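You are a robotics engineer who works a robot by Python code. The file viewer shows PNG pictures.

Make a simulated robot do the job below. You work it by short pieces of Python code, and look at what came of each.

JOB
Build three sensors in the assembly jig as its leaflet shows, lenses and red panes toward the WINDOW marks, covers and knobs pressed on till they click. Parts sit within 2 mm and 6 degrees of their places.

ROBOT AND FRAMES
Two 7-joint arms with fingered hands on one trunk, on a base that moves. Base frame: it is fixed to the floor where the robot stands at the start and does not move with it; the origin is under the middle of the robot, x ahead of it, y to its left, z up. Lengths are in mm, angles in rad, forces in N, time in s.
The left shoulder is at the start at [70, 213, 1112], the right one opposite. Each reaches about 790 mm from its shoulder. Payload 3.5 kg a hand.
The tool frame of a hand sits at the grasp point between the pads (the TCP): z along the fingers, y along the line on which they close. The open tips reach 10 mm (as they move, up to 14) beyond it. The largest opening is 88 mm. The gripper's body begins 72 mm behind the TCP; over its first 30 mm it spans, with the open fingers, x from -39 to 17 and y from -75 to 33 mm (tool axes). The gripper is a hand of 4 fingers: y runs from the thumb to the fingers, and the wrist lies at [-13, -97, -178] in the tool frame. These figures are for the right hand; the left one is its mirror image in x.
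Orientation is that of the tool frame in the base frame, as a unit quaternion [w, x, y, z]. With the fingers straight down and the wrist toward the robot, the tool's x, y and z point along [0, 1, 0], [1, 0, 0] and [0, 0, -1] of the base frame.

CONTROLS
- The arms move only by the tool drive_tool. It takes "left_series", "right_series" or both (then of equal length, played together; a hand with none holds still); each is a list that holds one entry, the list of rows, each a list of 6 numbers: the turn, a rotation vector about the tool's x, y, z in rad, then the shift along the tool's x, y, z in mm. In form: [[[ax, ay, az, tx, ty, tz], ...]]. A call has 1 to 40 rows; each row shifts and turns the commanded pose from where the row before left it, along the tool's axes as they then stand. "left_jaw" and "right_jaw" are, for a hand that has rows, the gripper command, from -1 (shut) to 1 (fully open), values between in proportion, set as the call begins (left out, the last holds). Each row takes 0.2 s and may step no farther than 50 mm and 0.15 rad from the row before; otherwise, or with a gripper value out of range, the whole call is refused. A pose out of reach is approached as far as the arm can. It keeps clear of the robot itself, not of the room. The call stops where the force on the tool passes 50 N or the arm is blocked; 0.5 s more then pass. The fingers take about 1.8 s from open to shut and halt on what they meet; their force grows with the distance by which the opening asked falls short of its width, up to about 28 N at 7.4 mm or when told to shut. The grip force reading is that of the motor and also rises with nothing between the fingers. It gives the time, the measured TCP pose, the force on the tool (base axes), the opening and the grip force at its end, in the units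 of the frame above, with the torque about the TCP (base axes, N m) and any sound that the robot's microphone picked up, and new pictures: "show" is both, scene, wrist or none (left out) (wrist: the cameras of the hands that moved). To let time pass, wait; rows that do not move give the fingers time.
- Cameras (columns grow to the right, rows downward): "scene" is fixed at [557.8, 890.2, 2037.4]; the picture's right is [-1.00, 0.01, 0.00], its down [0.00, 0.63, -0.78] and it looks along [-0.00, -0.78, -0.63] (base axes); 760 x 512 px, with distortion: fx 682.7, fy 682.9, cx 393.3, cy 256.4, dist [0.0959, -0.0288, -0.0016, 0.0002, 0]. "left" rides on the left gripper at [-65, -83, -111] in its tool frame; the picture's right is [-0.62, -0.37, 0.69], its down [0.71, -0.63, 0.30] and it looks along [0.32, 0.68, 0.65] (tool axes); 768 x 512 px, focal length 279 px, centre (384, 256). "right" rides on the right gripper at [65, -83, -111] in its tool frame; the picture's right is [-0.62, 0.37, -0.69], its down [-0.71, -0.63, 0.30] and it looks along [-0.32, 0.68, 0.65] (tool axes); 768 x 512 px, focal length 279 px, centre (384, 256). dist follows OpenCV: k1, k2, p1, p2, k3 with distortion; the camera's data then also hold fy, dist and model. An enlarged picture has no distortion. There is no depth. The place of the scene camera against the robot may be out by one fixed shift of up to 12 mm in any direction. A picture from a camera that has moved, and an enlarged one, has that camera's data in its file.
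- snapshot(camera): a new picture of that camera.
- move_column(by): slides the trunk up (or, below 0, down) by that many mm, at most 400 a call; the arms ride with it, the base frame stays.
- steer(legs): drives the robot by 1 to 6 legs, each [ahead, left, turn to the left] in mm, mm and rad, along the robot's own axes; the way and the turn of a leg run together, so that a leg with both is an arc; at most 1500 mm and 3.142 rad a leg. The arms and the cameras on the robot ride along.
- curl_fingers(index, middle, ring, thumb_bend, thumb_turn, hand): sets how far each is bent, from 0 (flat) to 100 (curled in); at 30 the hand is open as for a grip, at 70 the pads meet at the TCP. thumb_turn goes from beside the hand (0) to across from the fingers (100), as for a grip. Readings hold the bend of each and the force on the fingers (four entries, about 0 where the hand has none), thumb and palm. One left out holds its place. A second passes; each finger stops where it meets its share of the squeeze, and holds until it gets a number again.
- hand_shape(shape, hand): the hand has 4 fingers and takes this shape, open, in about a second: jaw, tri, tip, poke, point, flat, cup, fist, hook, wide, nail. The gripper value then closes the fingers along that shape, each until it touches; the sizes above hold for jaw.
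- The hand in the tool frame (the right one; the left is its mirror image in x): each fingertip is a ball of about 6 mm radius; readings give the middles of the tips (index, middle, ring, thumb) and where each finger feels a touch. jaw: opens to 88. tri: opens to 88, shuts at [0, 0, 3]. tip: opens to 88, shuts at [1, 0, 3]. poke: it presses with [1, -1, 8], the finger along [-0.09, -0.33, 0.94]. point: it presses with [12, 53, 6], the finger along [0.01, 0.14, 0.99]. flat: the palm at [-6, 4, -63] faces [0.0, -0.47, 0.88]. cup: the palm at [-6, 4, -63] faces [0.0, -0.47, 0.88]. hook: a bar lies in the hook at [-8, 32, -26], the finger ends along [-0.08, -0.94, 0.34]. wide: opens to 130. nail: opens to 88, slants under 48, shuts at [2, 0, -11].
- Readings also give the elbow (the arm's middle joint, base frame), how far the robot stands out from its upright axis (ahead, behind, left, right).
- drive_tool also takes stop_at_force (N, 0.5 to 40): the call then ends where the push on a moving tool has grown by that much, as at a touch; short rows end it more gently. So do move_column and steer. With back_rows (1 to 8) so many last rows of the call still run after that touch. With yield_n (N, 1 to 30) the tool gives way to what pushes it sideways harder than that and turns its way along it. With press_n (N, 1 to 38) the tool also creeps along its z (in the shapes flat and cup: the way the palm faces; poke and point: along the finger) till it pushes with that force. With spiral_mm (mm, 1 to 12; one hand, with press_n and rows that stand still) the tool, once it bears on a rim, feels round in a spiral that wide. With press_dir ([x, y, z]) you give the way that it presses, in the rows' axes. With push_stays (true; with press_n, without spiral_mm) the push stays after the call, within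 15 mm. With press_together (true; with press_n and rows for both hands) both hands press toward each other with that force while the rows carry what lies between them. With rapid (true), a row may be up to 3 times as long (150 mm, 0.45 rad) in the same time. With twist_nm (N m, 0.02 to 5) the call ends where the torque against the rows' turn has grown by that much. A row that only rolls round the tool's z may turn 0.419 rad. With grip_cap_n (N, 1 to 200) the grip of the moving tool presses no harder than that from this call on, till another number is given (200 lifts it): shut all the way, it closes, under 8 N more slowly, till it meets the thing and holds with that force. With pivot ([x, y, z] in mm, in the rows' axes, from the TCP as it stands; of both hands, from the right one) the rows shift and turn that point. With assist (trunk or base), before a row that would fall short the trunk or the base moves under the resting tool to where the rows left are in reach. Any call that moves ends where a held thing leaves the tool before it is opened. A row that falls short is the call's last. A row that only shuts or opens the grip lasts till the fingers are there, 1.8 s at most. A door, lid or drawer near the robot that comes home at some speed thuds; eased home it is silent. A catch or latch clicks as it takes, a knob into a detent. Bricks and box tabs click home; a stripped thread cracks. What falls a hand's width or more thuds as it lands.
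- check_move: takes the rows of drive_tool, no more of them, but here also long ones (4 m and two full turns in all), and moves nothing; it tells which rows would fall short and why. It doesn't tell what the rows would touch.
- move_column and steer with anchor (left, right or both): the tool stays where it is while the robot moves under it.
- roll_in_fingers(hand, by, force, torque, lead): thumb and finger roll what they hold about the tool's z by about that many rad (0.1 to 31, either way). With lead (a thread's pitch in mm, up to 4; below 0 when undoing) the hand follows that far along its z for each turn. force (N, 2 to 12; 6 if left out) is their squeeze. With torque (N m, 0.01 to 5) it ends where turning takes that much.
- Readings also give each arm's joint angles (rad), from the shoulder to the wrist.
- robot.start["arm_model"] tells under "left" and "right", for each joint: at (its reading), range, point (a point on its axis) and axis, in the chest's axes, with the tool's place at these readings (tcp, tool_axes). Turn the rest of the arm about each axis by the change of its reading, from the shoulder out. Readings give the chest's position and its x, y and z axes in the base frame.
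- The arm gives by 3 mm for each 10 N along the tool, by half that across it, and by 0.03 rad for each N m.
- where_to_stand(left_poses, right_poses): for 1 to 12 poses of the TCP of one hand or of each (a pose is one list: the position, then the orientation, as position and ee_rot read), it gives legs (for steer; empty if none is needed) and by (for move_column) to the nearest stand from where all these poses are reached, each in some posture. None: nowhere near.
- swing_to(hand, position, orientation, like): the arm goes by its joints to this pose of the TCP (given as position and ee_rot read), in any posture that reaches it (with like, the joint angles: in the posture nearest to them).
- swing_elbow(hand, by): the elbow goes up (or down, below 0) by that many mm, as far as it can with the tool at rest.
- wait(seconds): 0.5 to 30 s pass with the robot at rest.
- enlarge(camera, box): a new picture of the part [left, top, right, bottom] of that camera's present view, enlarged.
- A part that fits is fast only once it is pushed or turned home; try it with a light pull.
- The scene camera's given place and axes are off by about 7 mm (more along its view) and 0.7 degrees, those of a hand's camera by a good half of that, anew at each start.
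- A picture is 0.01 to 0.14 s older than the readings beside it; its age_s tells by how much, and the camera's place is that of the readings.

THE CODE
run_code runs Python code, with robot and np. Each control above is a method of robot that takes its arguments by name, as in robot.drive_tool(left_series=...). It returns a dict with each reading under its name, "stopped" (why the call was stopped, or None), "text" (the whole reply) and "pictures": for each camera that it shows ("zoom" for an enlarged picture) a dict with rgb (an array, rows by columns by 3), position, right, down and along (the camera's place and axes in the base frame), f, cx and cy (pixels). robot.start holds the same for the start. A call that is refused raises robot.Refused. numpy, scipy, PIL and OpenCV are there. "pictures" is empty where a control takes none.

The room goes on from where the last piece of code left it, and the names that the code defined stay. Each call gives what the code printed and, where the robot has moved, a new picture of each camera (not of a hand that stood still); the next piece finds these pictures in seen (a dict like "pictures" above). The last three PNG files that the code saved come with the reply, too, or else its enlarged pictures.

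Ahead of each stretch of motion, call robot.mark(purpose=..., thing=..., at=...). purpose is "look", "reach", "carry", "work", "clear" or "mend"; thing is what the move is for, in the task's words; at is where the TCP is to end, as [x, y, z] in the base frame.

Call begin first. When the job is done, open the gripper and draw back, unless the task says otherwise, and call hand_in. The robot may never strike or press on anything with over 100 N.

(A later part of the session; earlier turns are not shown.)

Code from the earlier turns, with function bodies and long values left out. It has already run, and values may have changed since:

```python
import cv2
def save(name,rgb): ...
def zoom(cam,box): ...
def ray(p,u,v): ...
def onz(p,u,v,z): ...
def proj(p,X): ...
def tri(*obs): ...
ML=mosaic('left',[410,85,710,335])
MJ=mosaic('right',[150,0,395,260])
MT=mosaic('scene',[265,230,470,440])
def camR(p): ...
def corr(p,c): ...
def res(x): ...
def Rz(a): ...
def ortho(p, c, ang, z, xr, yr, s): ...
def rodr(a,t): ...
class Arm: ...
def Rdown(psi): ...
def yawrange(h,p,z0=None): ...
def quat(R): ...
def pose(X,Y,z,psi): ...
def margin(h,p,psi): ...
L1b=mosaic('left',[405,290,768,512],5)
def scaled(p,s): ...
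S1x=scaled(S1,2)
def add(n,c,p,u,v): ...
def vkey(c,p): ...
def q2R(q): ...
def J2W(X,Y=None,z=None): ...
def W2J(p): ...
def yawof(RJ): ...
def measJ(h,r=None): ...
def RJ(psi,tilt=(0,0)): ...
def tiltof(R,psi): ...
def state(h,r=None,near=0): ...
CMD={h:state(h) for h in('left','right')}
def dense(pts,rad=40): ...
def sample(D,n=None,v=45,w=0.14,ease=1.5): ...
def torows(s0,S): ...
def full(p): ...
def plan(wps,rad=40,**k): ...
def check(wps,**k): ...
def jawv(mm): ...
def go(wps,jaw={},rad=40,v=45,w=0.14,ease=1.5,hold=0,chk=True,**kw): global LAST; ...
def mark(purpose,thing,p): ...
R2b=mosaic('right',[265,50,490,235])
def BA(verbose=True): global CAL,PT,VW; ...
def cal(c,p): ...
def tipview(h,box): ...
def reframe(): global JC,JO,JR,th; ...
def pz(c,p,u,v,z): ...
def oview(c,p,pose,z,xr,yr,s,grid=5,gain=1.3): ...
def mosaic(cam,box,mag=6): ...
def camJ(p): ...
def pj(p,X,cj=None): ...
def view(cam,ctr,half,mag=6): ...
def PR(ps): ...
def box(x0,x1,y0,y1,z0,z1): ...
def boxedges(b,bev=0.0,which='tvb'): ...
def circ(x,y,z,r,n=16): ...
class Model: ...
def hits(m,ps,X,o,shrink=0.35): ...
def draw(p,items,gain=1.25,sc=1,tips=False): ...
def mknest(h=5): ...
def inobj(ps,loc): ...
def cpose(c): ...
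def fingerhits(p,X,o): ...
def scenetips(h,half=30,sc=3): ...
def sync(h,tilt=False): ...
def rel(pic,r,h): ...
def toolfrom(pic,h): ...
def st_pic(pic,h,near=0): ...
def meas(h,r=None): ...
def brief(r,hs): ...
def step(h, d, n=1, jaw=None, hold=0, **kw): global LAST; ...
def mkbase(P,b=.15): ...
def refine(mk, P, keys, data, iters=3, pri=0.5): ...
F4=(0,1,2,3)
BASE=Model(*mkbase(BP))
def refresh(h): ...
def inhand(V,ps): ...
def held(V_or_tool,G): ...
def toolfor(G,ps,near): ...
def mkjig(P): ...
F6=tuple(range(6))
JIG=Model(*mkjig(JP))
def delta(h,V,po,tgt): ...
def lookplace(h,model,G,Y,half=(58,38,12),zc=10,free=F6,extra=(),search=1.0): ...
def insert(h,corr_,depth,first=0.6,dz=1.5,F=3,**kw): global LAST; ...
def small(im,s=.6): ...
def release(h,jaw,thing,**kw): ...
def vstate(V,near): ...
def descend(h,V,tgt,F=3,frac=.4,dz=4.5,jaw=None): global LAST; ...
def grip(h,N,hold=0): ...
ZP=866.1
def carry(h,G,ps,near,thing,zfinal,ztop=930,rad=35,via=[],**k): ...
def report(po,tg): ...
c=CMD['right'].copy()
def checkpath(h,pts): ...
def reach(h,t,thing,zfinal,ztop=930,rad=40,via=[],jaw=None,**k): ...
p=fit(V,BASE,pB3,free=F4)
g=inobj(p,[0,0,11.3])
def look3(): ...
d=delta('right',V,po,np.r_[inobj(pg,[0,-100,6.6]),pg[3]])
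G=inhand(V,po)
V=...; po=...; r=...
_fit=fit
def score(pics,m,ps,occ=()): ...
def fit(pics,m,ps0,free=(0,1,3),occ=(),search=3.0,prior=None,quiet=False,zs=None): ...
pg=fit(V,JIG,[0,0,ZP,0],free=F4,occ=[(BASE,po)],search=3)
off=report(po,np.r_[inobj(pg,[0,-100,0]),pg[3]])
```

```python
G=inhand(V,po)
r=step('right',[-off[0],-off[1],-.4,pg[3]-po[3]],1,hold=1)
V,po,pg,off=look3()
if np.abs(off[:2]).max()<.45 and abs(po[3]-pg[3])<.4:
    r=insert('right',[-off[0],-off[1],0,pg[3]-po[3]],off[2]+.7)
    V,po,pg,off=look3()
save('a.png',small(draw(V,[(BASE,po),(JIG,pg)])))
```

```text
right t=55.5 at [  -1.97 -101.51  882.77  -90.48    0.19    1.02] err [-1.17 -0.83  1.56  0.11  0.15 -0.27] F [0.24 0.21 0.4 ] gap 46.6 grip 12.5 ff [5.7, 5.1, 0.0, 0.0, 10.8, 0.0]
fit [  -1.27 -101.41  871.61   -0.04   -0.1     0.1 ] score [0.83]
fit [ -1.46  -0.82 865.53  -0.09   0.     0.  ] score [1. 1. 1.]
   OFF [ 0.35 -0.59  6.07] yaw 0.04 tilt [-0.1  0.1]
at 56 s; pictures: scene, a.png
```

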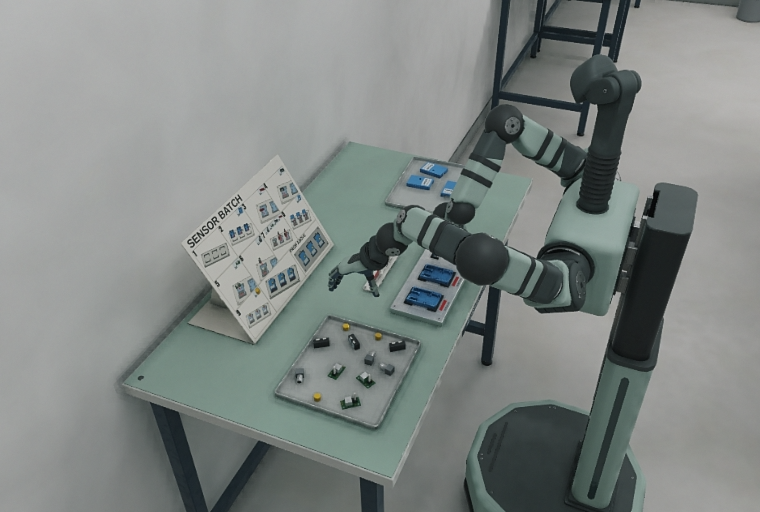

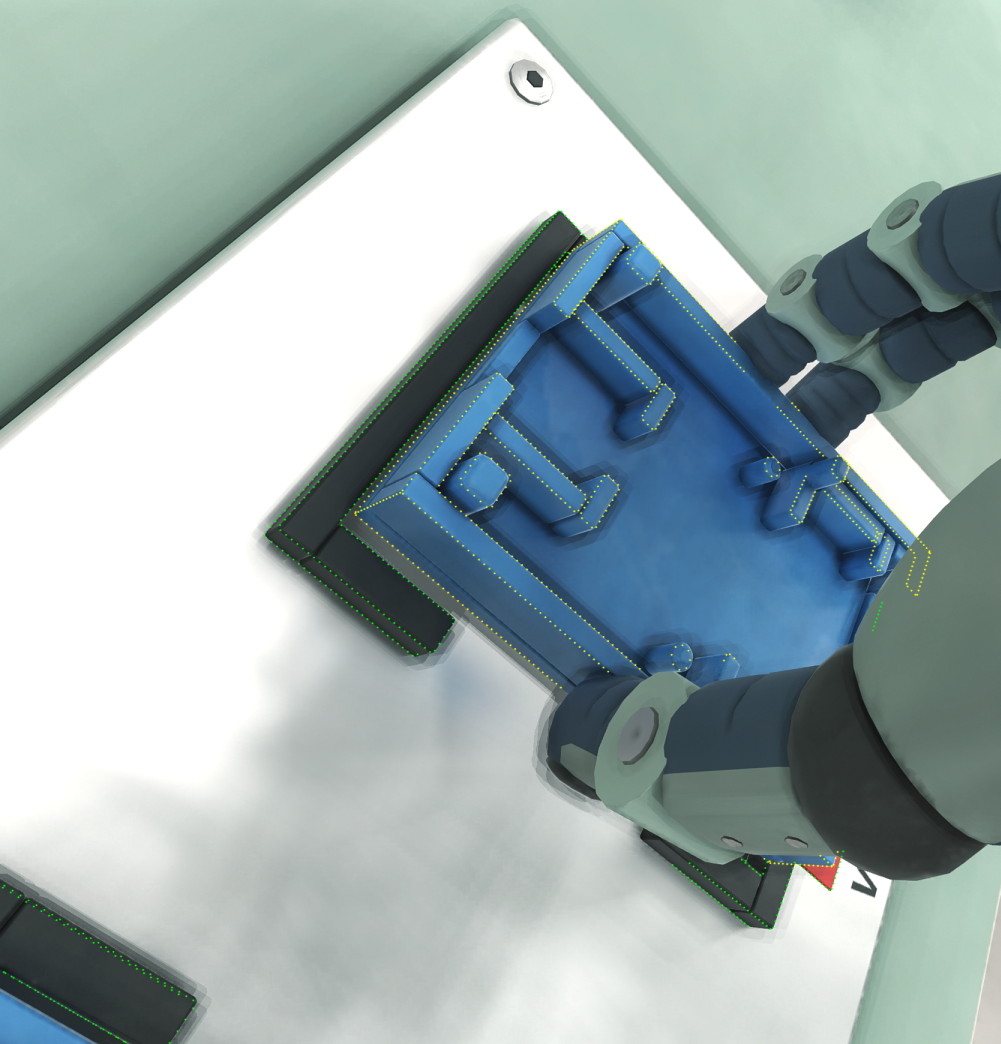

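```python
r=insert('right',[-off[0],-off[1],0,0],off[2]+.7,first=.3)
V,po,pg,off=look3()
save('a.png',small(draw(V,[(BASE,po),(JIG,pg)])))
```

```text
right t=57.0 at [  -2.16 -100.86  877.05  -90.44    0.15    1.  ] err [-1.01 -0.78  2.61  0.16  0.11 -0.29] F [ 0.08 -0.18  2.2 ] gap 46.5 grip 12.2 ff [6.0, 5.2, 0.1, 0.1, 11.5, 0.0]
moved [-0.18  0.65 -5.72  0.04 -0.04 -0.02]
fit [  -1.86 -101.05  865.85   -0.12   -0.32    0.37] score [0.79]
fit [ -1.52  -0.93 865.82  -0.06   0.     0.  ] score [0.94 0.94 0.94]
   OFF [-0.23 -0.12  0.03] yaw -0.06 tilt [-0.32  0.37]
at 57 s; pictures: scene, right, a.png
```

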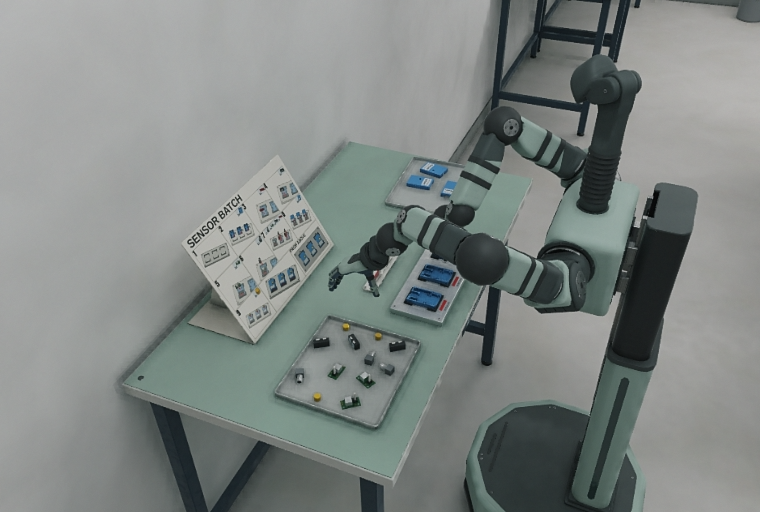

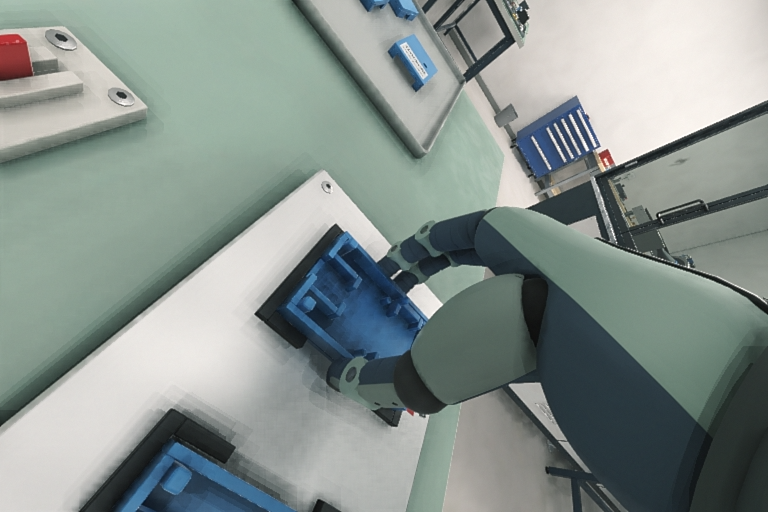

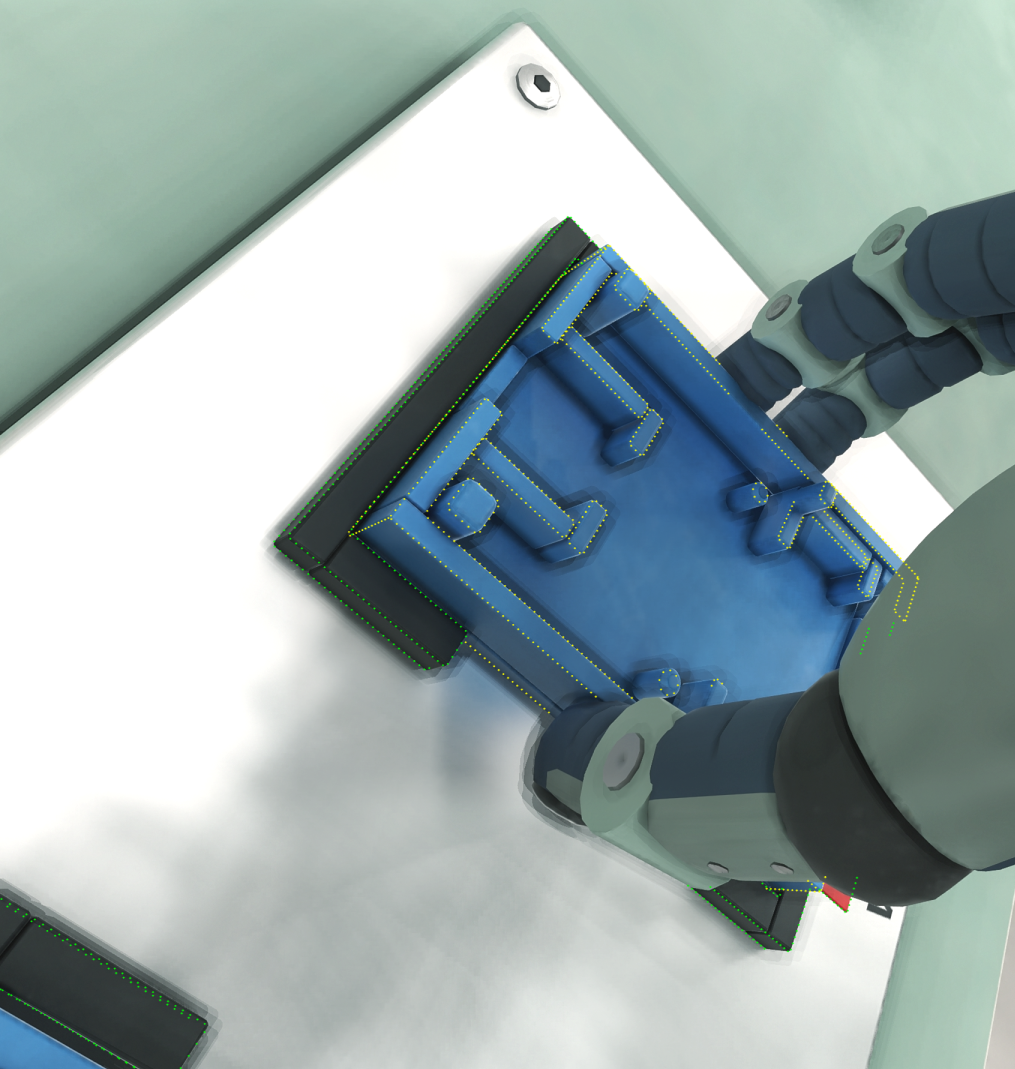

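```python
release('right',58,'sensor base')
VR=mosaic('right',[0,15,160,190],6)
VL3=mosaic('left',[345,240,768,512],6); VL3b=mosaic('left',[595,10,768,310],6)
ZF=855.3
save('a.png',np.hstack([oview('l',ML,(0,0,0),ZF+16,(-30,200),(240,500),3.4,10),oview('s',MT,(0,0,0),ZF+16,(-30,200),(240,500),3.4,10)]))
save('b.png',np.clip(VR['rgb']*1.2,0,255))
```

```text
right t=58.5 at [  -3.28 -100.96  876.22  -90.4     0.19    0.98] err [-2.13 -0.88  1.78  0.2   0.15 -0.31] F [ 1.12 -0.08  0.2 ] gap 57.4 grip 0.0 ff [0.0, 0.1, 0.0, 0.1, 0.0, 0.1]
at 59 s; pictures: scene, right, a.png, b.png
```

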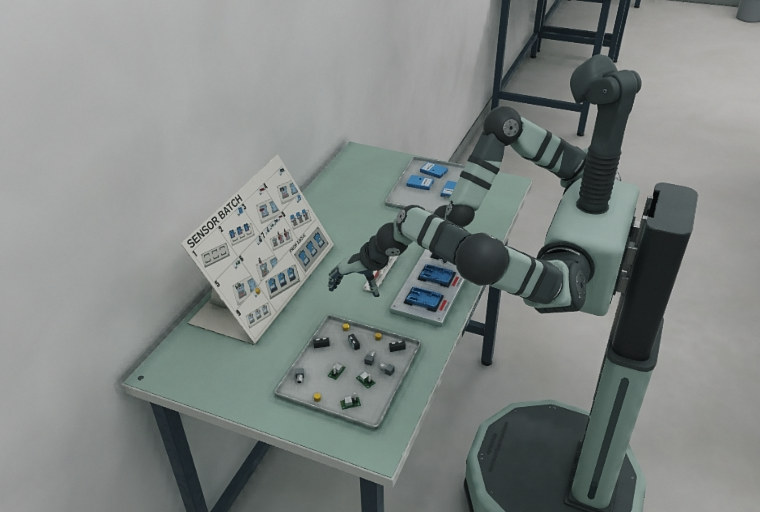

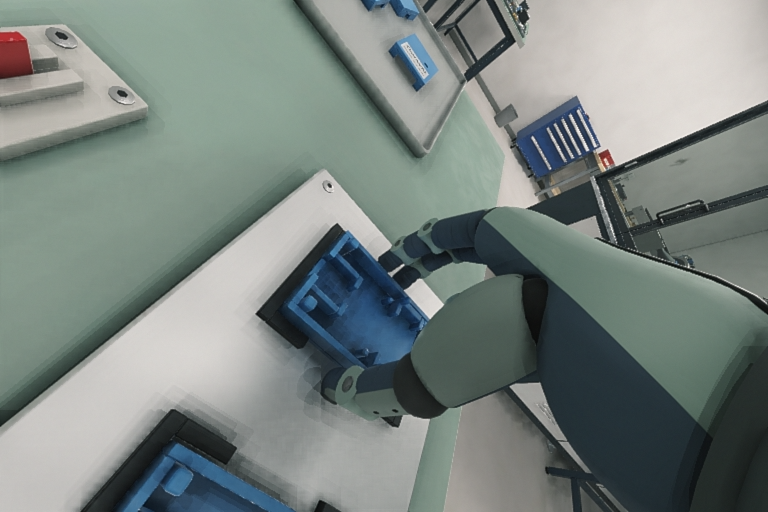

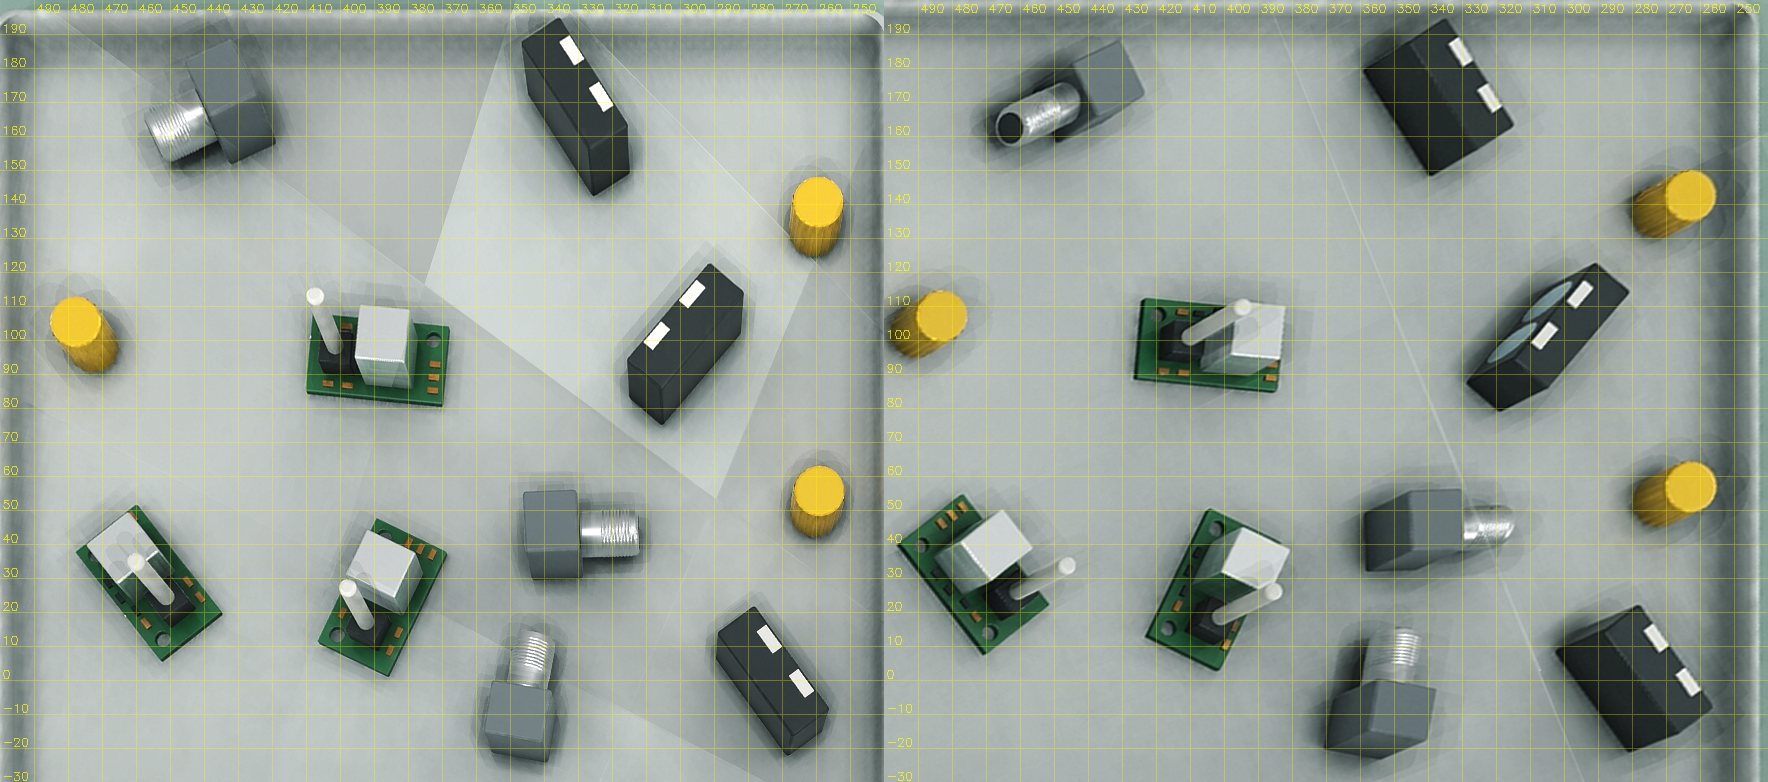

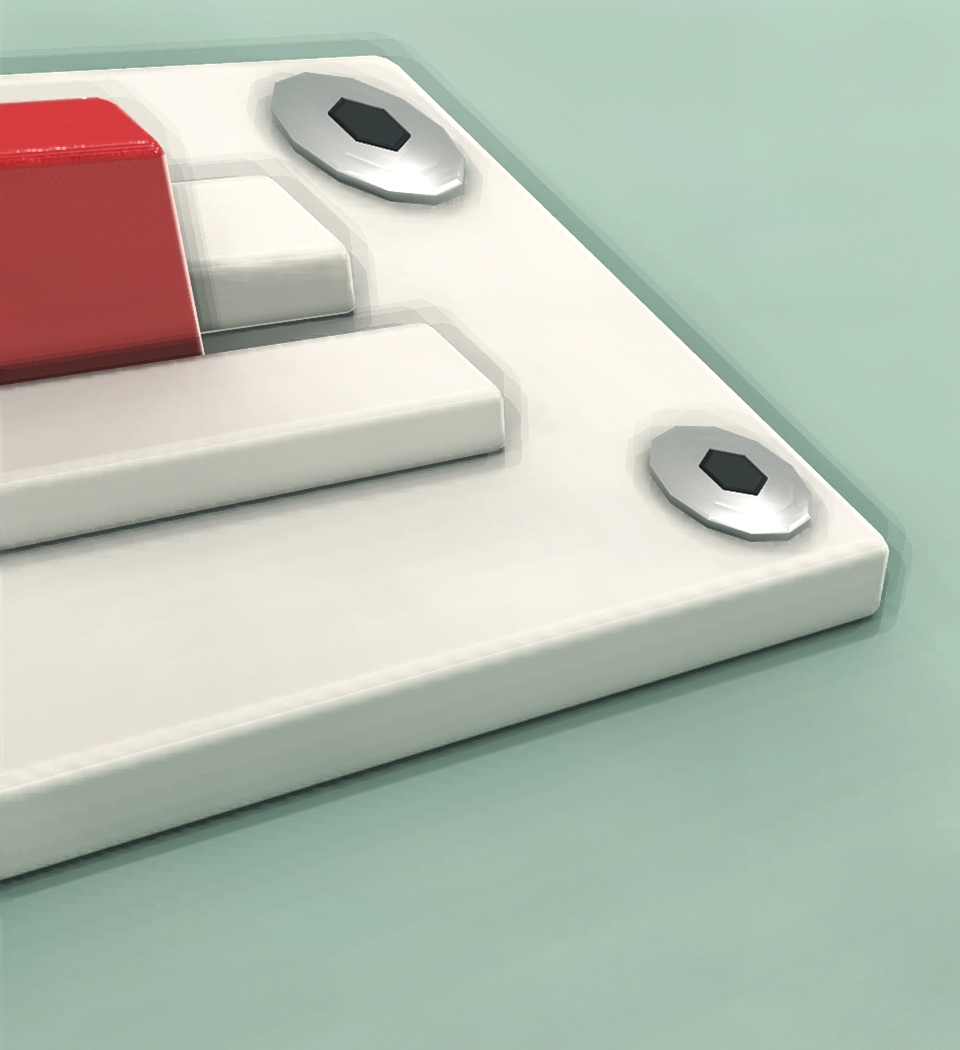

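```python
def circx(x,y,z,r,n=16):
    return [((x,a[0],a[1]),(x,b[0],b[1])) for a,b in circ(y,z,0,r,n)]
def mklens(P):
    g=type('o',(),P);B=box(-g.d,g.d,-g.w,g.w,0,g.h);E=boxedges(B,.15)
    for s in(1,-1):
        E+=boxedges(box(g.m0,g.m1,s*g.my0,s*g.my1,0,g.h+.05),0,'t')
        E+=circx(-g.d-g.lo,s*g.ly,g.lz,g.lr)
    return [B],E
def mkplug(P):
    g=type('o',(),P);B=box(-g.d,g.d,-g.w,g.w,0,g.h);E=boxedges(B,.2)+circx(g.e,0,g.z,g.r)+circx(g.e+.1,0,g.z,g.ri)
    return [B,box(g.d,g.e,-g.r*.8,g.r*.8,g.z-g.r*.8,g.z+g.r*.8),box(g.d,g.e-.2,-g.r*.98,g.r*.98,g.z-g.r*.45,g.z+g.r*.45),box(g.d,g.e-.2,-g.r*.45,g.r*.45,g.z-g.r*.98,g.z+g.r*.98)],E
def mkboard(P):
    g=type('o',(),P);B=box(-g.d,g.d,-g.w,g.w,0,g.t);C=box(g.c0,g.c1,g.cy0,g.cy1,g.t,g.ch);Q=box(g.sx-g.q,g.sx+g.q,g.sy-g.q,g.sy+g.q,g.t,g.qh)
    E=boxedges(B,.05,'tb')+boxedges(C,.2,'tv')+boxedges(Q,.2,'t')+circ(g.sx,g.sy,g.sh,g.sr,10)+circ(g.hx,g.hy,g.t,g.hr,12)+circ(g.hx,-g.hy,g.t,g.hr,12)
    return [B,C,Q,box(g.sx-g.sr,g.sx+g.sr,g.sy-g.sr,g.sy+g.sr,g.t,g.sh)],E
def mkknob(P):
    g=type('o',(),P);r=g.r
    return [box(-r*a,r*a,-r*b,r*b,0,g.h) for a,b in((.97,.27),(.73,.73),(.27,.97))],circ(0,0,g.h-.1,r-.1,24)+circ(0,0,.1,r-.1,24)
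def mkpane(P):
    g=type('o',(),P);B=box(-g.d,g.d,-g.w,g.w,0,g.h);return [B],boxedges(B,.12)
LP=dict(d=7,w=19,h=17,m0=-6.8,m1=-3,my0=5,my1=12,lo=.3,ly=8.5,lz=8.5,lr=7)
PP=dict(d=8,w=8.7,h=17,e=24,z=8.5,r=6,ri=4.5)
DP=dict(d=12,w=20,t=1.6,c0=-7.5,c1=7.5,cy0=-3,cy1=12,ch=14,sx=0,sy=-10,q=4.5,qh=6,sh=31,sr=2.4,hx=-7,hy=16.5,hr=2.3)
KP=dict(r=7.5,h=12);NP=dict(d=1.5,w=20.5,h=17)
for p_ in(VL3,VL3b,VR): pass
pics=[ML,MT,VL3]
LENS=Model(*mklens(LP));PLUG=Model(*mkplug(PP));BOARD=Model(*mkboard(DP));KNOB=Model(*mkknob(KP),step=.5);PANE=Model(*mkpane(NP))
LL=[fit(pics,LENS,p_,search=4) for p_ in([174,331,ZF,122],[104,299,ZF,-133],[3,273,ZF,127])]
PL=[fit(pics,PLUG,p_,search=4) for p_ in([177,433,ZF,113],[47,337,ZF,-90],[-9,347,ZF,-8])]
BD=[fit(pics,BOARD,p_,search=4) for p_ in([102,393,ZF,175],[29,390,ZF,-115],[36,460,ZF,-51])]
KN=[fit(pics,KNOB,np.r_[W2J(PT[k])[:2],ZF,0],free=(0,1),search=2) for k in('k1','k2','k3')]
items=[(LENS,p_) for p_ in LL]+[(PLUG,p_) for p_ in PL]+[(BOARD,p_) for p_ in BD]+[(KNOB,p_) for p_ in KN]
save('a.png',draw(ML,items)[200:1250,100:1500])
```

```text
fit [174.7  331.32 855.3  122.22   0.     0.  ] score [1.07]
fit [ 103.8   298.18  855.3  -131.19    0.      0.  ] score [1.1]
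fit [  2.86 273.07 855.3  125.87   0.     0.  ] score [0.86]
fit [175.87 435.03 855.3  113.87   0.     0.  ] score [0.85]
fit [ 46.79 338.08 855.3  -85.69   0.     0.  ] score [0.65]
fit [ -9.19 348.29 855.3  -10.57   0.     0.  ] score [0.72]
fit [104.71 392.88 855.3  174.12   0.     0.  ] score [1.02]
fit [  31.67  391.28  855.3  -116.45    0.      0.  ] score [0.89]
fit [ 35.7  462.45 855.3  -51.79   0.     0.  ] score [1.06]
fit [144.   258.98 855.3    0.     0.     0.  ] score [0.9]
fit [ 58.24 258.85 855.3    0.     0.     0.  ] score [0.85]
fit [108.55 480.14 855.3    0.     0.     0.  ] score [0.87]
at 59 s; pictures: a.png
```

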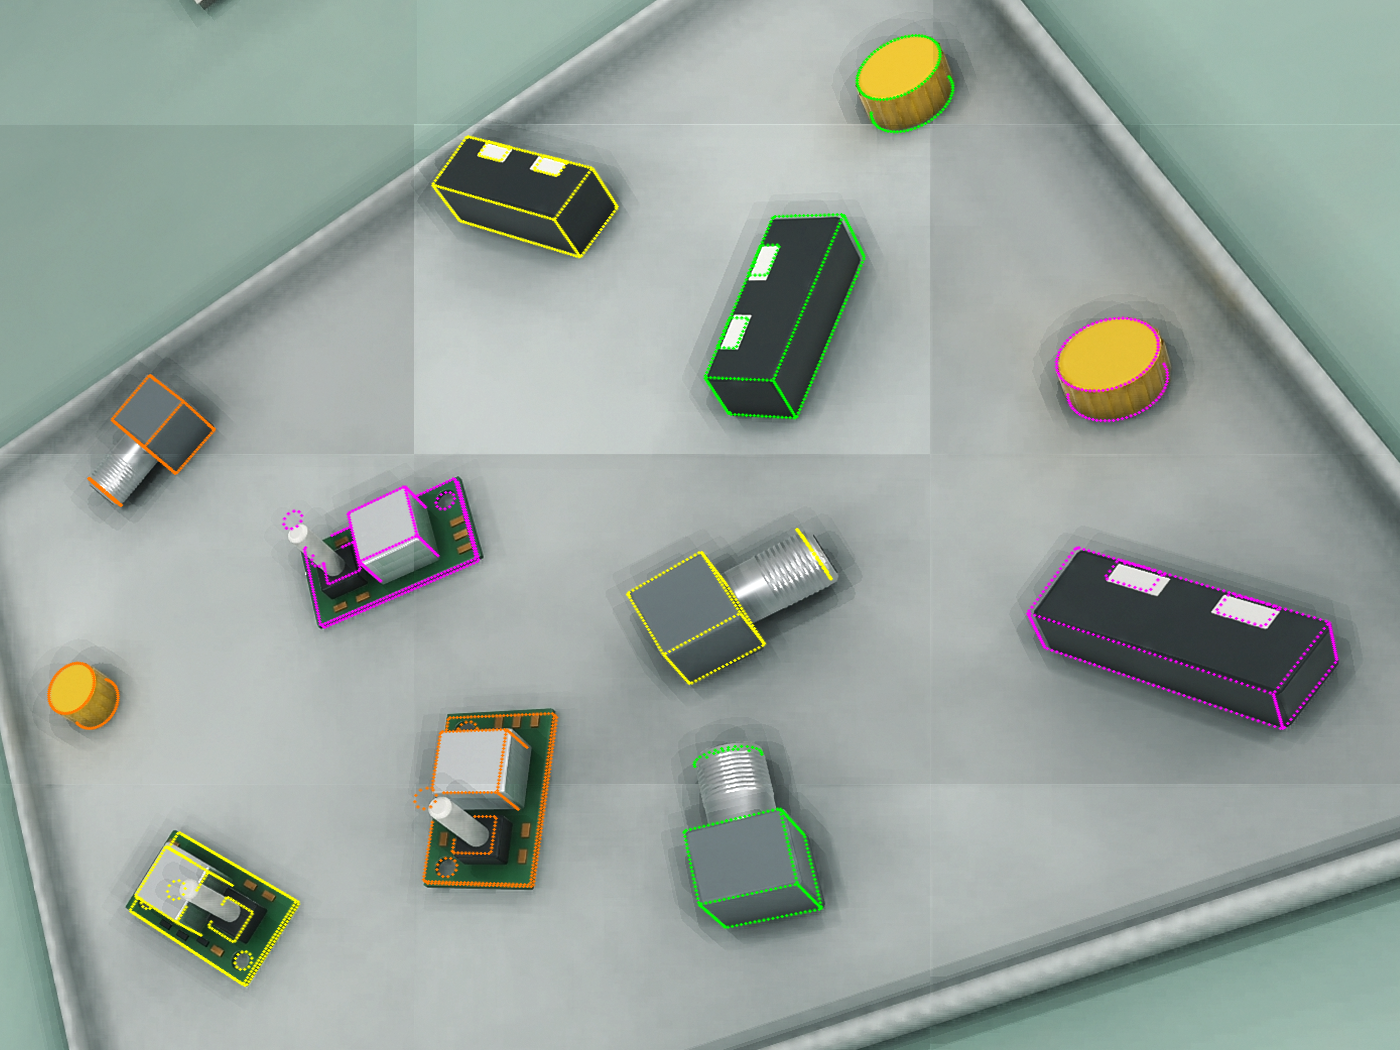

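```python
for k,b in zip(('sh1','sh2','sh3'),BD): print((W2J(PT[k])-b[:3])@PR(b))
DP.update(sx=1.3,sh=29.8,w=20.3,c1=8.5,c0=-6.8)
def mkdata(pics,poses,free=(0,1,3)): return [[[p_],ps.copy(),free] for p_ in pics for ps in poses]
def vis(p_,ps):
    uv=pj(p_,ps[:3]+[0,0,8]);H,W=p_['rgb'].shape[:2]; return 10<uv[0]<W-10 and 10<uv[1]<H-10 and not fingerhits(p_,ps[None,:3]+[0,0,8],camJ(p_)[0])[0]
def mkdata(pics,poses,m,free=(0,1,3)): return [[[p_],fit(p_,m,ps,free=free,search=1.5,quiet=True),free] for p_ in pics for ps in poses if vis(p_,ps)]
import io,contextlib
def qrefine(*a,**k):
    b=io.StringIO()
    with contextlib.redirect_stdout(b): P=refine(*a,**k)
    print(b.getvalue().split('\n')[0]); return P
pics=[ML,MT,VL3,R2b]
LP=qrefine(mklens,LP,list(LP),mkdata(pics,LL,LENS),4,pri=1)
PP=qrefine(mkplug,PP,list(PP),mkdata(pics,PL,PLUG),4,pri=1)
DP=qrefine(mkboard,DP,list(DP),mkdata(pics,BD,Model(*mkboard(DP))),5,pri=1)
KP=qrefine(mkknob,KP,list(KP),mkdata(pics,KN,KNOB,(0,1)),4,pri=1)
ZR=W2J(PT['rLF'])[2]-1.3;XR=(W2J(PT['rLF'])[0]+W2J(PT['rLB'])[0])/2;YR=(W2J(PT['rLF'])[1]+W2J(PT['rRF'])[1])/2;print(XR,YR,ZR)
def mkrack():
    S=[box(-18,18,-110,110,-6,0)]+[box(s*2.1,s*6.1,-95,95,0,4) for s in(1,-1)]
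    return S,sum([boxedges(b,.15,'tb') for b in S],[])
RACK=Model(*mkrack())
pr=fit([VL3b,MJ,S1x,L1b],RACK,[XR,YR,ZR,0],free=F4,search=1.5)
PN=[fit([VL3b,MJ,S1x,L1b,R2b],PANE,[XR,YR+y,pr[2],0],search=4,occ=[(RACK,pr)]) for y in(66,0,-66)]
save('a.png',draw(VL3b,[(RACK,pr)]+[(PANE,p_) for p_ in PN])[:1150])
```

```text
[  1.54 -10.77  27.13]
[  1.72 -10.65  27.12]
[  1.88 -10.19  27.1 ]
{'d': 6.75, 'w': 18.86, 'h': 17.07, 'm0': -6.17, 'm1': -2.61, 'my0': 3.99, 'my1': 11.99, 'lo': 0.3, 'ly': 8.02, 'lz': 8.51, 'lr': 6.87} mad 0.1075910902696589
{'d': 7.95, 'w': 8.98, 'h': 17.09, 'e': 24.97, 'z': 8.55, 'r': 5.89, 'ri': 4.38} mad 0.11839802622693041
{'d': 12.03, 'w': 21.22, 't': 0.09, 'c0': -7.5, 'c1': 8.84, 'cy0': -3.12, 'cy1': 12.06, 'ch': 13.52, 'sx': 1.71, 'sy': -11.02, 'q': 4.96, 'qh': 7.46, 'sh': 28.07, 'sr': 2.01, 'hx': -7.42, 'hy': 16.47, 'hr': 1.97} mad 0.09763896355258145
{'r': 7.54, 'h': 11.44} mad 0.0890084652862616
150.05641779462468 0.09745403624732774 858.594414615662
fit [149.71   0.   858.76  -0.01   0.     0.  ] score [0.76]
fit [150.43  66.07 858.76  -1.17   0.     0.  ] score [0.88]
fit [149.86  -0.6  858.76  -0.58   0.     0.  ] score [1.04]
fit [149.93 -65.57 858.76   0.27   0.     0.  ] score [0.96]
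at 59 s; pictures: a.png
```

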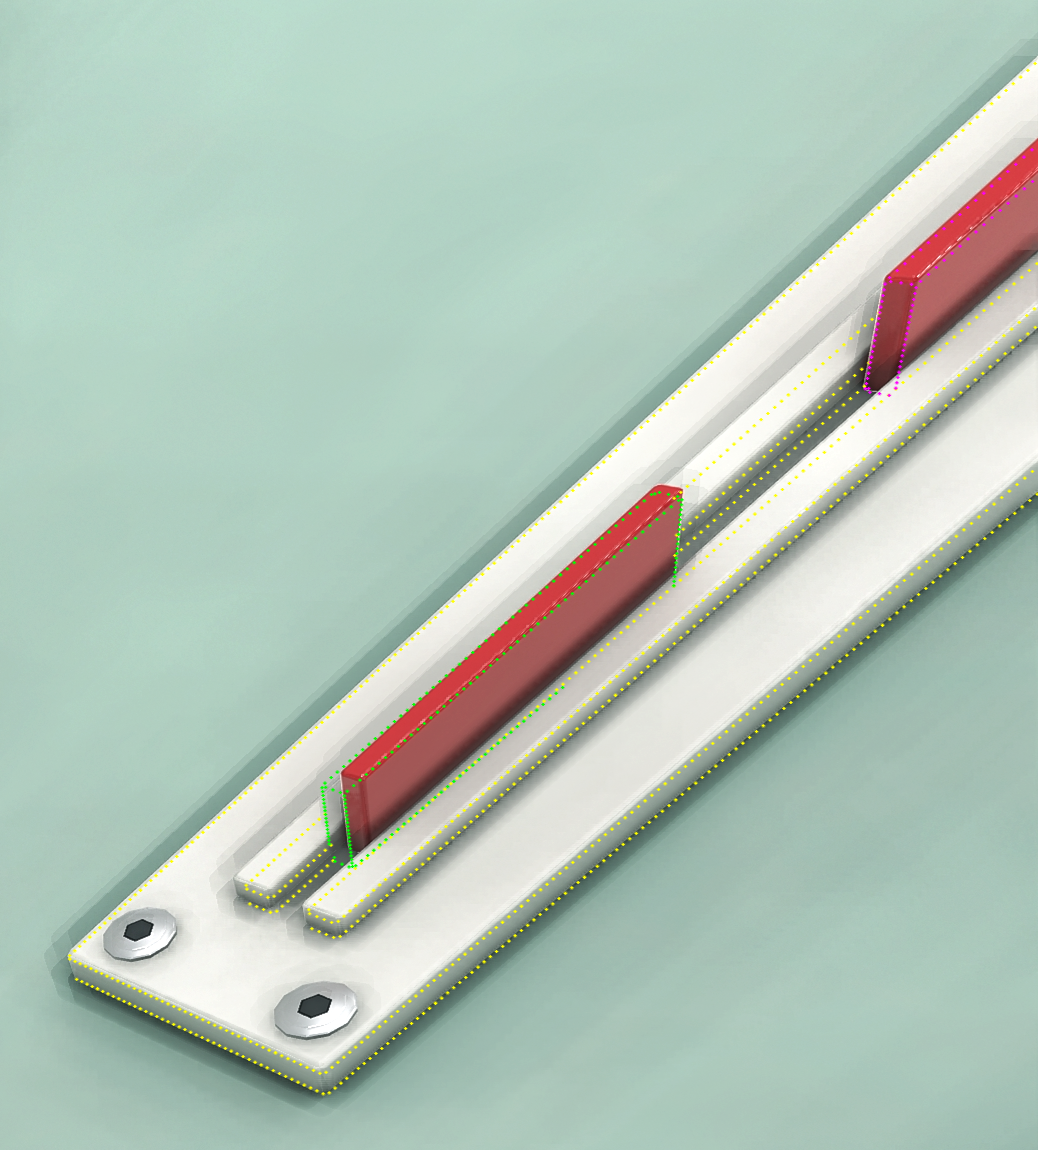

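```python
DP.update(t=1.6,w=21,ch=13.6)
DP=qrefine(mkboard,DP,[k for k in DP if k!='t'],mkdata([ML,MT,VL3,R2b],BD,Model(*mkboard(DP))),5,pri=1)
LENS=Model(*mklens(LP));PLUG=Model(*mkplug(PP));BOARD=Model(*mkboard(DP));KNOB=Model(*mkknob(KP),step=.5)
def mkrack(P):
    g=type('o',(),P);S=[box(-g.a,g.a,-g.l,g.l,-g.t,0)]+[box(s*g.r0,s*g.r1,-g.rl,g.rl,0,g.rh) for s in(1,-1)]
    return S,sum([boxedges(b,.15,'tb') for b in S],[])
RP=dict(a=18,l=110,t=5.5,r0=2.2,r1=7,rl=95,rh=5)
data=[[[p_],pr.copy(),F4] for p_ in(VL3b,MJ,S1x,L1b)]
RP=refine(mkrack,RP,list(RP),data,4,pri=1);RACK=Model(*mkrack(RP));pr=data[0][1]
def mkpane(P):
    g=type('o',(),P);B=box(-g.d,g.d,-g.w,g.w,0,g.h);return [B],boxedges(B,.12,'t')+boxedges(box(-g.d,g.d,-g.w,g.w,0,g.h),.12,'v')
NP=dict(d=1.5,w=20,h=17.5)
dat=[[[p_],fit(p_,Model(*mkpane(NP)),[d_[1][0],d_[1][1]+y,d_[1][2],0],search=1.5,quiet=True),(0,1,3)] for p_,d_ in zip((VL3b,MJ,S1x,L1b),data) for y in(65,0,-65) if vis(p_,np.array([150,y,859.]))]
NP=refine(mkpane,NP,list(NP),dat,4,pri=1);PANE=Model(*mkpane(NP))
sync('right'); c=CMD['right'].copy()
checkpath('right',[(c[0],c[1],930,c[3]),(150,65,930,0),(150,65,872,0),(150,65,920,0),(-33,100,920,0),(-33,100,884,0)])
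sync('left'); c=CMD['left'].copy()
checkpath('left',[(150,65,930,0),(150,65,872,0),(150,65,920,0),(-33,100,920,0),(-33,100,884,0)])
save('a.png',draw(VL3b,[(RACK,pr)]+[(PANE,d_[1]) for d_ in dat[:2]])[:1150])
```

```text
{'d': 11.97, 'w': 21.04, 't': 1.6, 'c0': -7.48, 'c1': 8.86, 'cy0': -3.1, 'cy1': 12.06, 'ch': 13.78, 'sx': 1.73, 'sy': -10.98, 'q': 4.96, 'qh': 7.72, 'sh': 27.56, 'sr': 2.49, 'hx': -7.3, 'hy': 16.53, 'hr': 2.17} mad 0.10564468628906251
{'a': 7.03, 'l': 42.33, 't': 2.61, 'r0': 0.7, 'r1': 2.88, 'rl': 36.59, 'rh': 2.04} mad 0.03941036039226045
[  74.48  125.28 1020.46   -0.03    0.      0.  ]
[-100.49 -129.56 1042.9    -0.      0.      0.  ]
[-203.54  816.71 1592.86    0.01    0.      0.  ]
[  74.27  -94.37 1078.87    0.02    0.      0.  ]
Traceback (most recent call last):
  File "code53", line 14, in <module>
    dat=[[[p_],fit(p_,Model(*mkpane(NP)),[d_[1][0],d_[1][1]+y,d_[1][2],0],search=1.5,quiet=True),(0,1,3)] for p_,d_ in zip((VL3b,MJ,S1x,L1b),data) for y in(65,0,-65) if vis(p_,np.array([150,y,859.]))]
               ~~~^^^^^^^^^^^^^^^^^^^^^^^^^^^^^^^^^^^^^^^^^^^^^^^^^^^^^^^^^^^^^^^^^^^^^^^^^^^^^^
  File "code47", line 20, in fit
    p=_fit(pics,m,ps0+[0,0,dz,0,0,0],free,occ,search,prior,True)
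  File "code21", line 112, in fit
    if free: s_=least_squares(res,ps[free],loss='cauchy',f_scale=.15);ps[free]=s_.x
                ~~~~~~~~~~~~~^^^^^^^^^^^^^^^^^^^^^^^^^^^^^^^^^^^^^^^^
  File "code21", line 111, in res
    return np.concatenate(r)
           ~~~~~~~~~~~~~~^^^
ValueError: need at least one array to concatenate
at 59 s; pictures: none, as the robot has not moved
```

```python
RP=dict(a=18,l=110,t=5.5,r0=2.2,r1=7,rl=95,rh=5);pr=np.array([149.8,0,858.7,0,0,0])
data=[[[p_],pr.copy(),(0,1,3)] for p_ in(VL3b,MJ,S1x,L1b)]
RP=refine(mkrack,RP,['t','r0','r1','rl','rh','a'],data,4,pri=1);RACK=Model(*mkrack(RP));pr=data[0][1]
NP=dict(d=1.5,w=20,h=17.5)
dat=[[[p_],fit(p_,Model(*mkpane(NP)),[d_[1][0],d_[1][1]+y,d_[1][2],0],search=1.5,quiet=True),(0,1,3)] for p_,d_ in zip((VL3b,MJ,S1x,L1b),data) for y in(65,0,-65) if vis(p_,np.array([150,y,859.]))]
NP=refine(mkpane,NP,list(NP),dat,4,pri=1);PANE=Model(*mkpane(NP))
sync('right'); c=CMD['right'].copy()
checkpath('right',[(c[0],c[1],930,c[3]),(150,65,930,0),(150,65,872,0),(150,65,920,0),(-33,100,920,0),(-33,100,884,0)])
sync('left'); c=CMD['left'].copy()
checkpath('left',[(150,65,930,0),(150,65,872,0),(150,65,920,0),(-33,100,920,0),(-33,100,884,0)])
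save('a.png',draw(VL3b,[(RACK,pr)]+[(PANE,d_[1]) for d_ in dat[:2]])[:1150])
```

```text
{'a': 18.03, 'l': 110, 't': 6.62, 'r0': 2.05, 'r1': 7.15, 'rl': 95.01, 'rh': 5.12} mad 0.07610700871642065
[150.2   -0.13 858.7   -0.02   0.     0.  ]
[150.45  -0.   858.7   -0.04   0.     0.  ]
[149.84   0.17 858.7    0.02   0.     0.  ]
[149.68  -0.08 858.7    0.03   0.     0.  ]
{'d': 1.54, 'w': 19.34, 'h': 22.77} mad 0.0723273293017234
[147.54  67.8  858.7    0.02   0.     0.  ]
[142.58  59.99 858.7    0.     0.     0.  ]
[142.44  -3.93 858.7    0.2    0.     0.  ]
[142.4  -67.61 858.7   -0.1    0.     0.  ]
[147.18  71.31 858.7   -0.04   0.     0.  ]
[147.19   6.55 858.7   -0.12   0.     0.  ]
[147.19 -58.13 858.7   -0.07   0.     0.  ]
[146.85  61.08 858.7    2.43   0.     0.  ]
[147.73  -2.59 858.7    0.03   0.     0.  ]
[147.75 -66.78 858.7    0.11   0.     0.  ]
10 ['every row is in reach']
7 ['left hand would fall short: row 5, 6, 7 (row 5: the arm would meet the other arm; short by 73.0 mm and 0.0 rad; the last pose is in reach with the trunk moved by 50.0 mm; with assist the robot looks for a place from which the rows are in reach)']
at 59 s; pictures: scene, a.png
```

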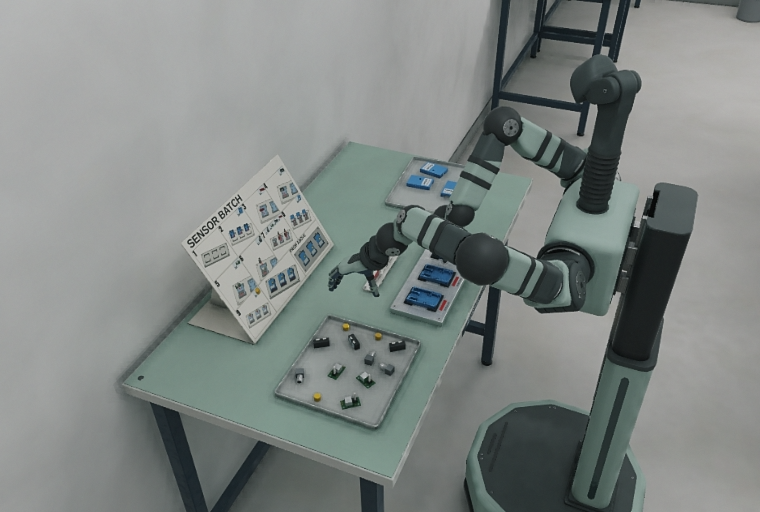

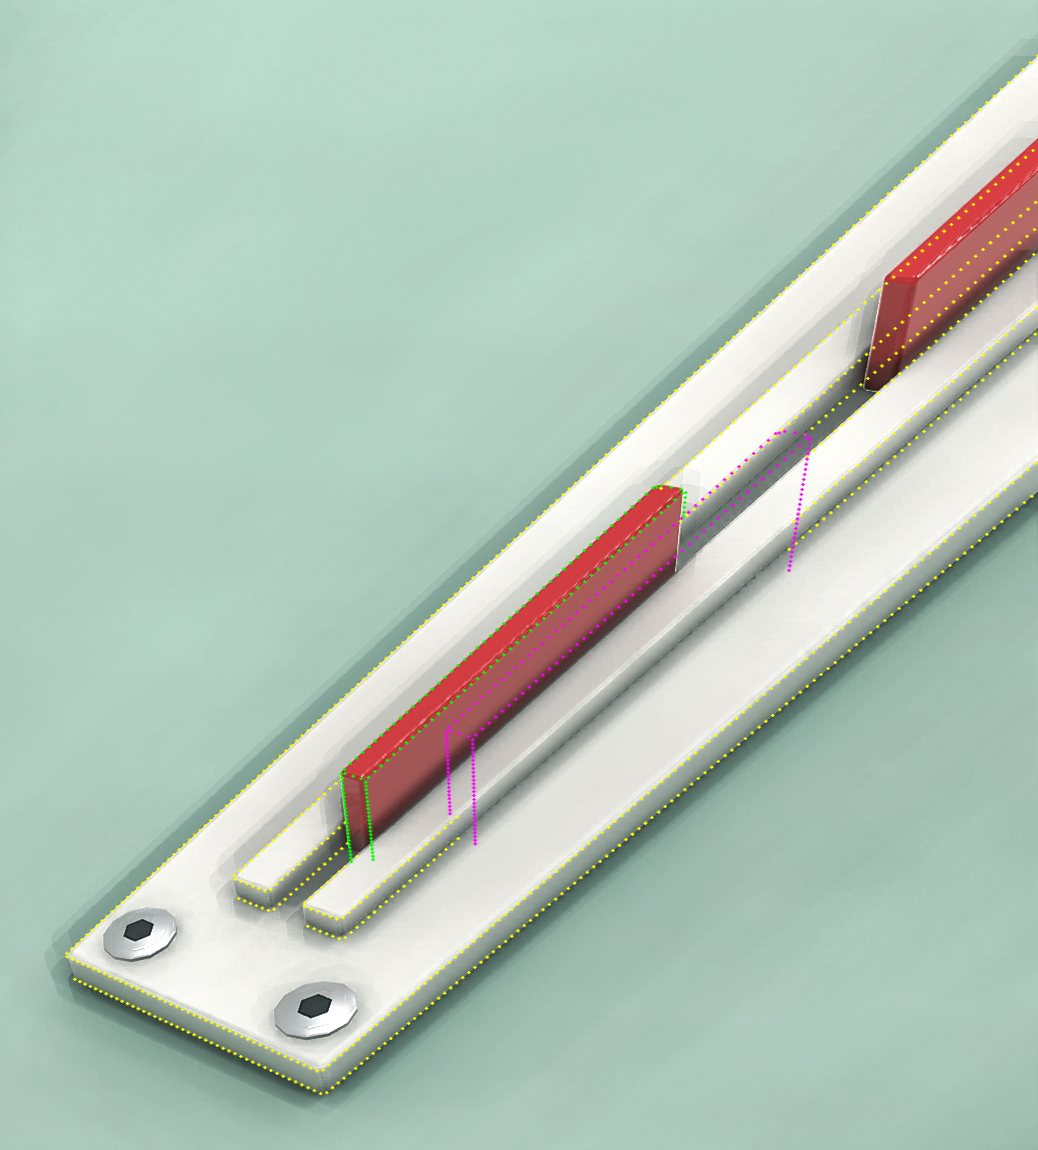

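```python
NP=dict(d=1.5,w=19.8,h=17.3)
dat=[[[VL3b,MJ,S1x,L1b],fit([VL3b,MJ,S1x,L1b],Model(*mkpane(NP)),[150,y,858.7,0],search=1.2,quiet=True),(0,1,3)] for y in(65,0,-65)]
NP=refine(mkpane,NP,list(NP),dat,4,pri=1);PANE=Model(*mkpane(NP));PN=[d_[1] for d_ in dat]
save('a.png',draw(VL3b,[(PANE,d_[1]) for d_ in dat[:2]])[100:950,250:])
```

```text
{'d': 1.43, 'w': 19.86, 'h': 17.64} mad 0.13490697144559224
[149.94  65.06 858.7    0.05   0.     0.  ]
[149.85  -0.03 858.7   -0.47   0.     0.  ]
[149.79 -65.15 858.7   -0.08   0.     0.  ]
at 59 s; pictures: a.png
```

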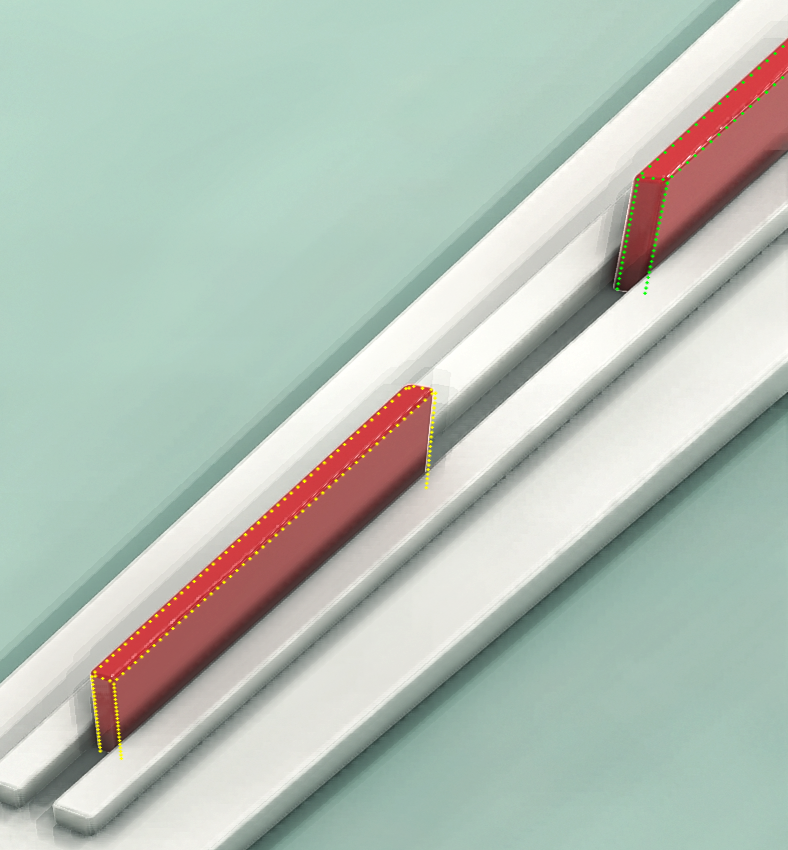

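```python
mark('reach','red pane',(150,65,874.8))
LAST=robot.hand_shape(shape='tip',hand='left');print(LAST['left_fingertips']);refresh('left');refresh('right')
sync('right');sync('left'); c=CMD['right'].copy()
l=LL[1]
r=go({'right':[(c[0],c[1],930,*c[3:]),(150,65,930,0),(150,65,892,0)],'left':[(l[0],l[1],940,l[3]+90),(l[0],l[1],893,l[3]+90)]},rad=35,jaw={'left':48})
print(r['left_fingertips'])
V=view('right',[150,55,865],(25,65,14),6)
pr=fit(V,RACK,[150,0,858.7,0],free=F4,occ=[(PANE,PN[0]),(PANE,PN[1])],search=2.5)
p=fit(V,PANE,np.r_[inobj(pr,[0,65,0]),0],occ=[(RACK,pr)],search=2)
save('a.png',small(draw(V,[(PANE,p),(RACK,pr)],tips=True),.7))
VL=view('left',l[:3]+[0,0,10],(30,30,12),6)
pl=fit(VL,LENS,l,free=F4,search=3)
save('b.png',draw(VL,[(LENS,pl)],tips=True))
```

```text
[[-0.7, 49.5, 2.8], [7.0, -1.9, -37.6], [22.1, -7.0, -42.8], [0.3, -50.5, 1.3]]
right t=63.5 at [152.01  62.95 892.6   -0.29   0.09  -0.12] err [ 2.01 -2.05  0.6  -0.29  0.09 -0.12] F [-1.18 -0.81  0.2 ] gap 57.4 grip 0.1 ff [0.0, 0.0, 0.0, 0.0, 0.0, 0.1]
left t=63.5 at [103.5  298.81 891.99 -41.23   0.16  -0.07] err [-0.3   0.64 -1.01 -0.04  0.16 -0.07] F [-0.02 -0.22 -0.1 ] gap 46.8 grip 0.0 ff [0.1, 0.1, 0.0, 0.0, 0.1, 0.0]
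[[0.1, 30.6, 2.9], [6.8, -3.0, -40.0], [20.9, -5.9, -45.8], [-0.3, -31.3, 2.3]]
fit [150.09  -1.95 858.43   0.03   0.     0.  ] score [0.9 0.9 0.9]
fit [149.97  63.4  858.43   0.31   0.     0.  ] score [1.05]
fit [ 103.66  298.38  854.36 -130.38    0.      0.  ] score [0.92 0.97 0.92]
at 64 s; pictures: scene, right, left, a.png, b.png
```

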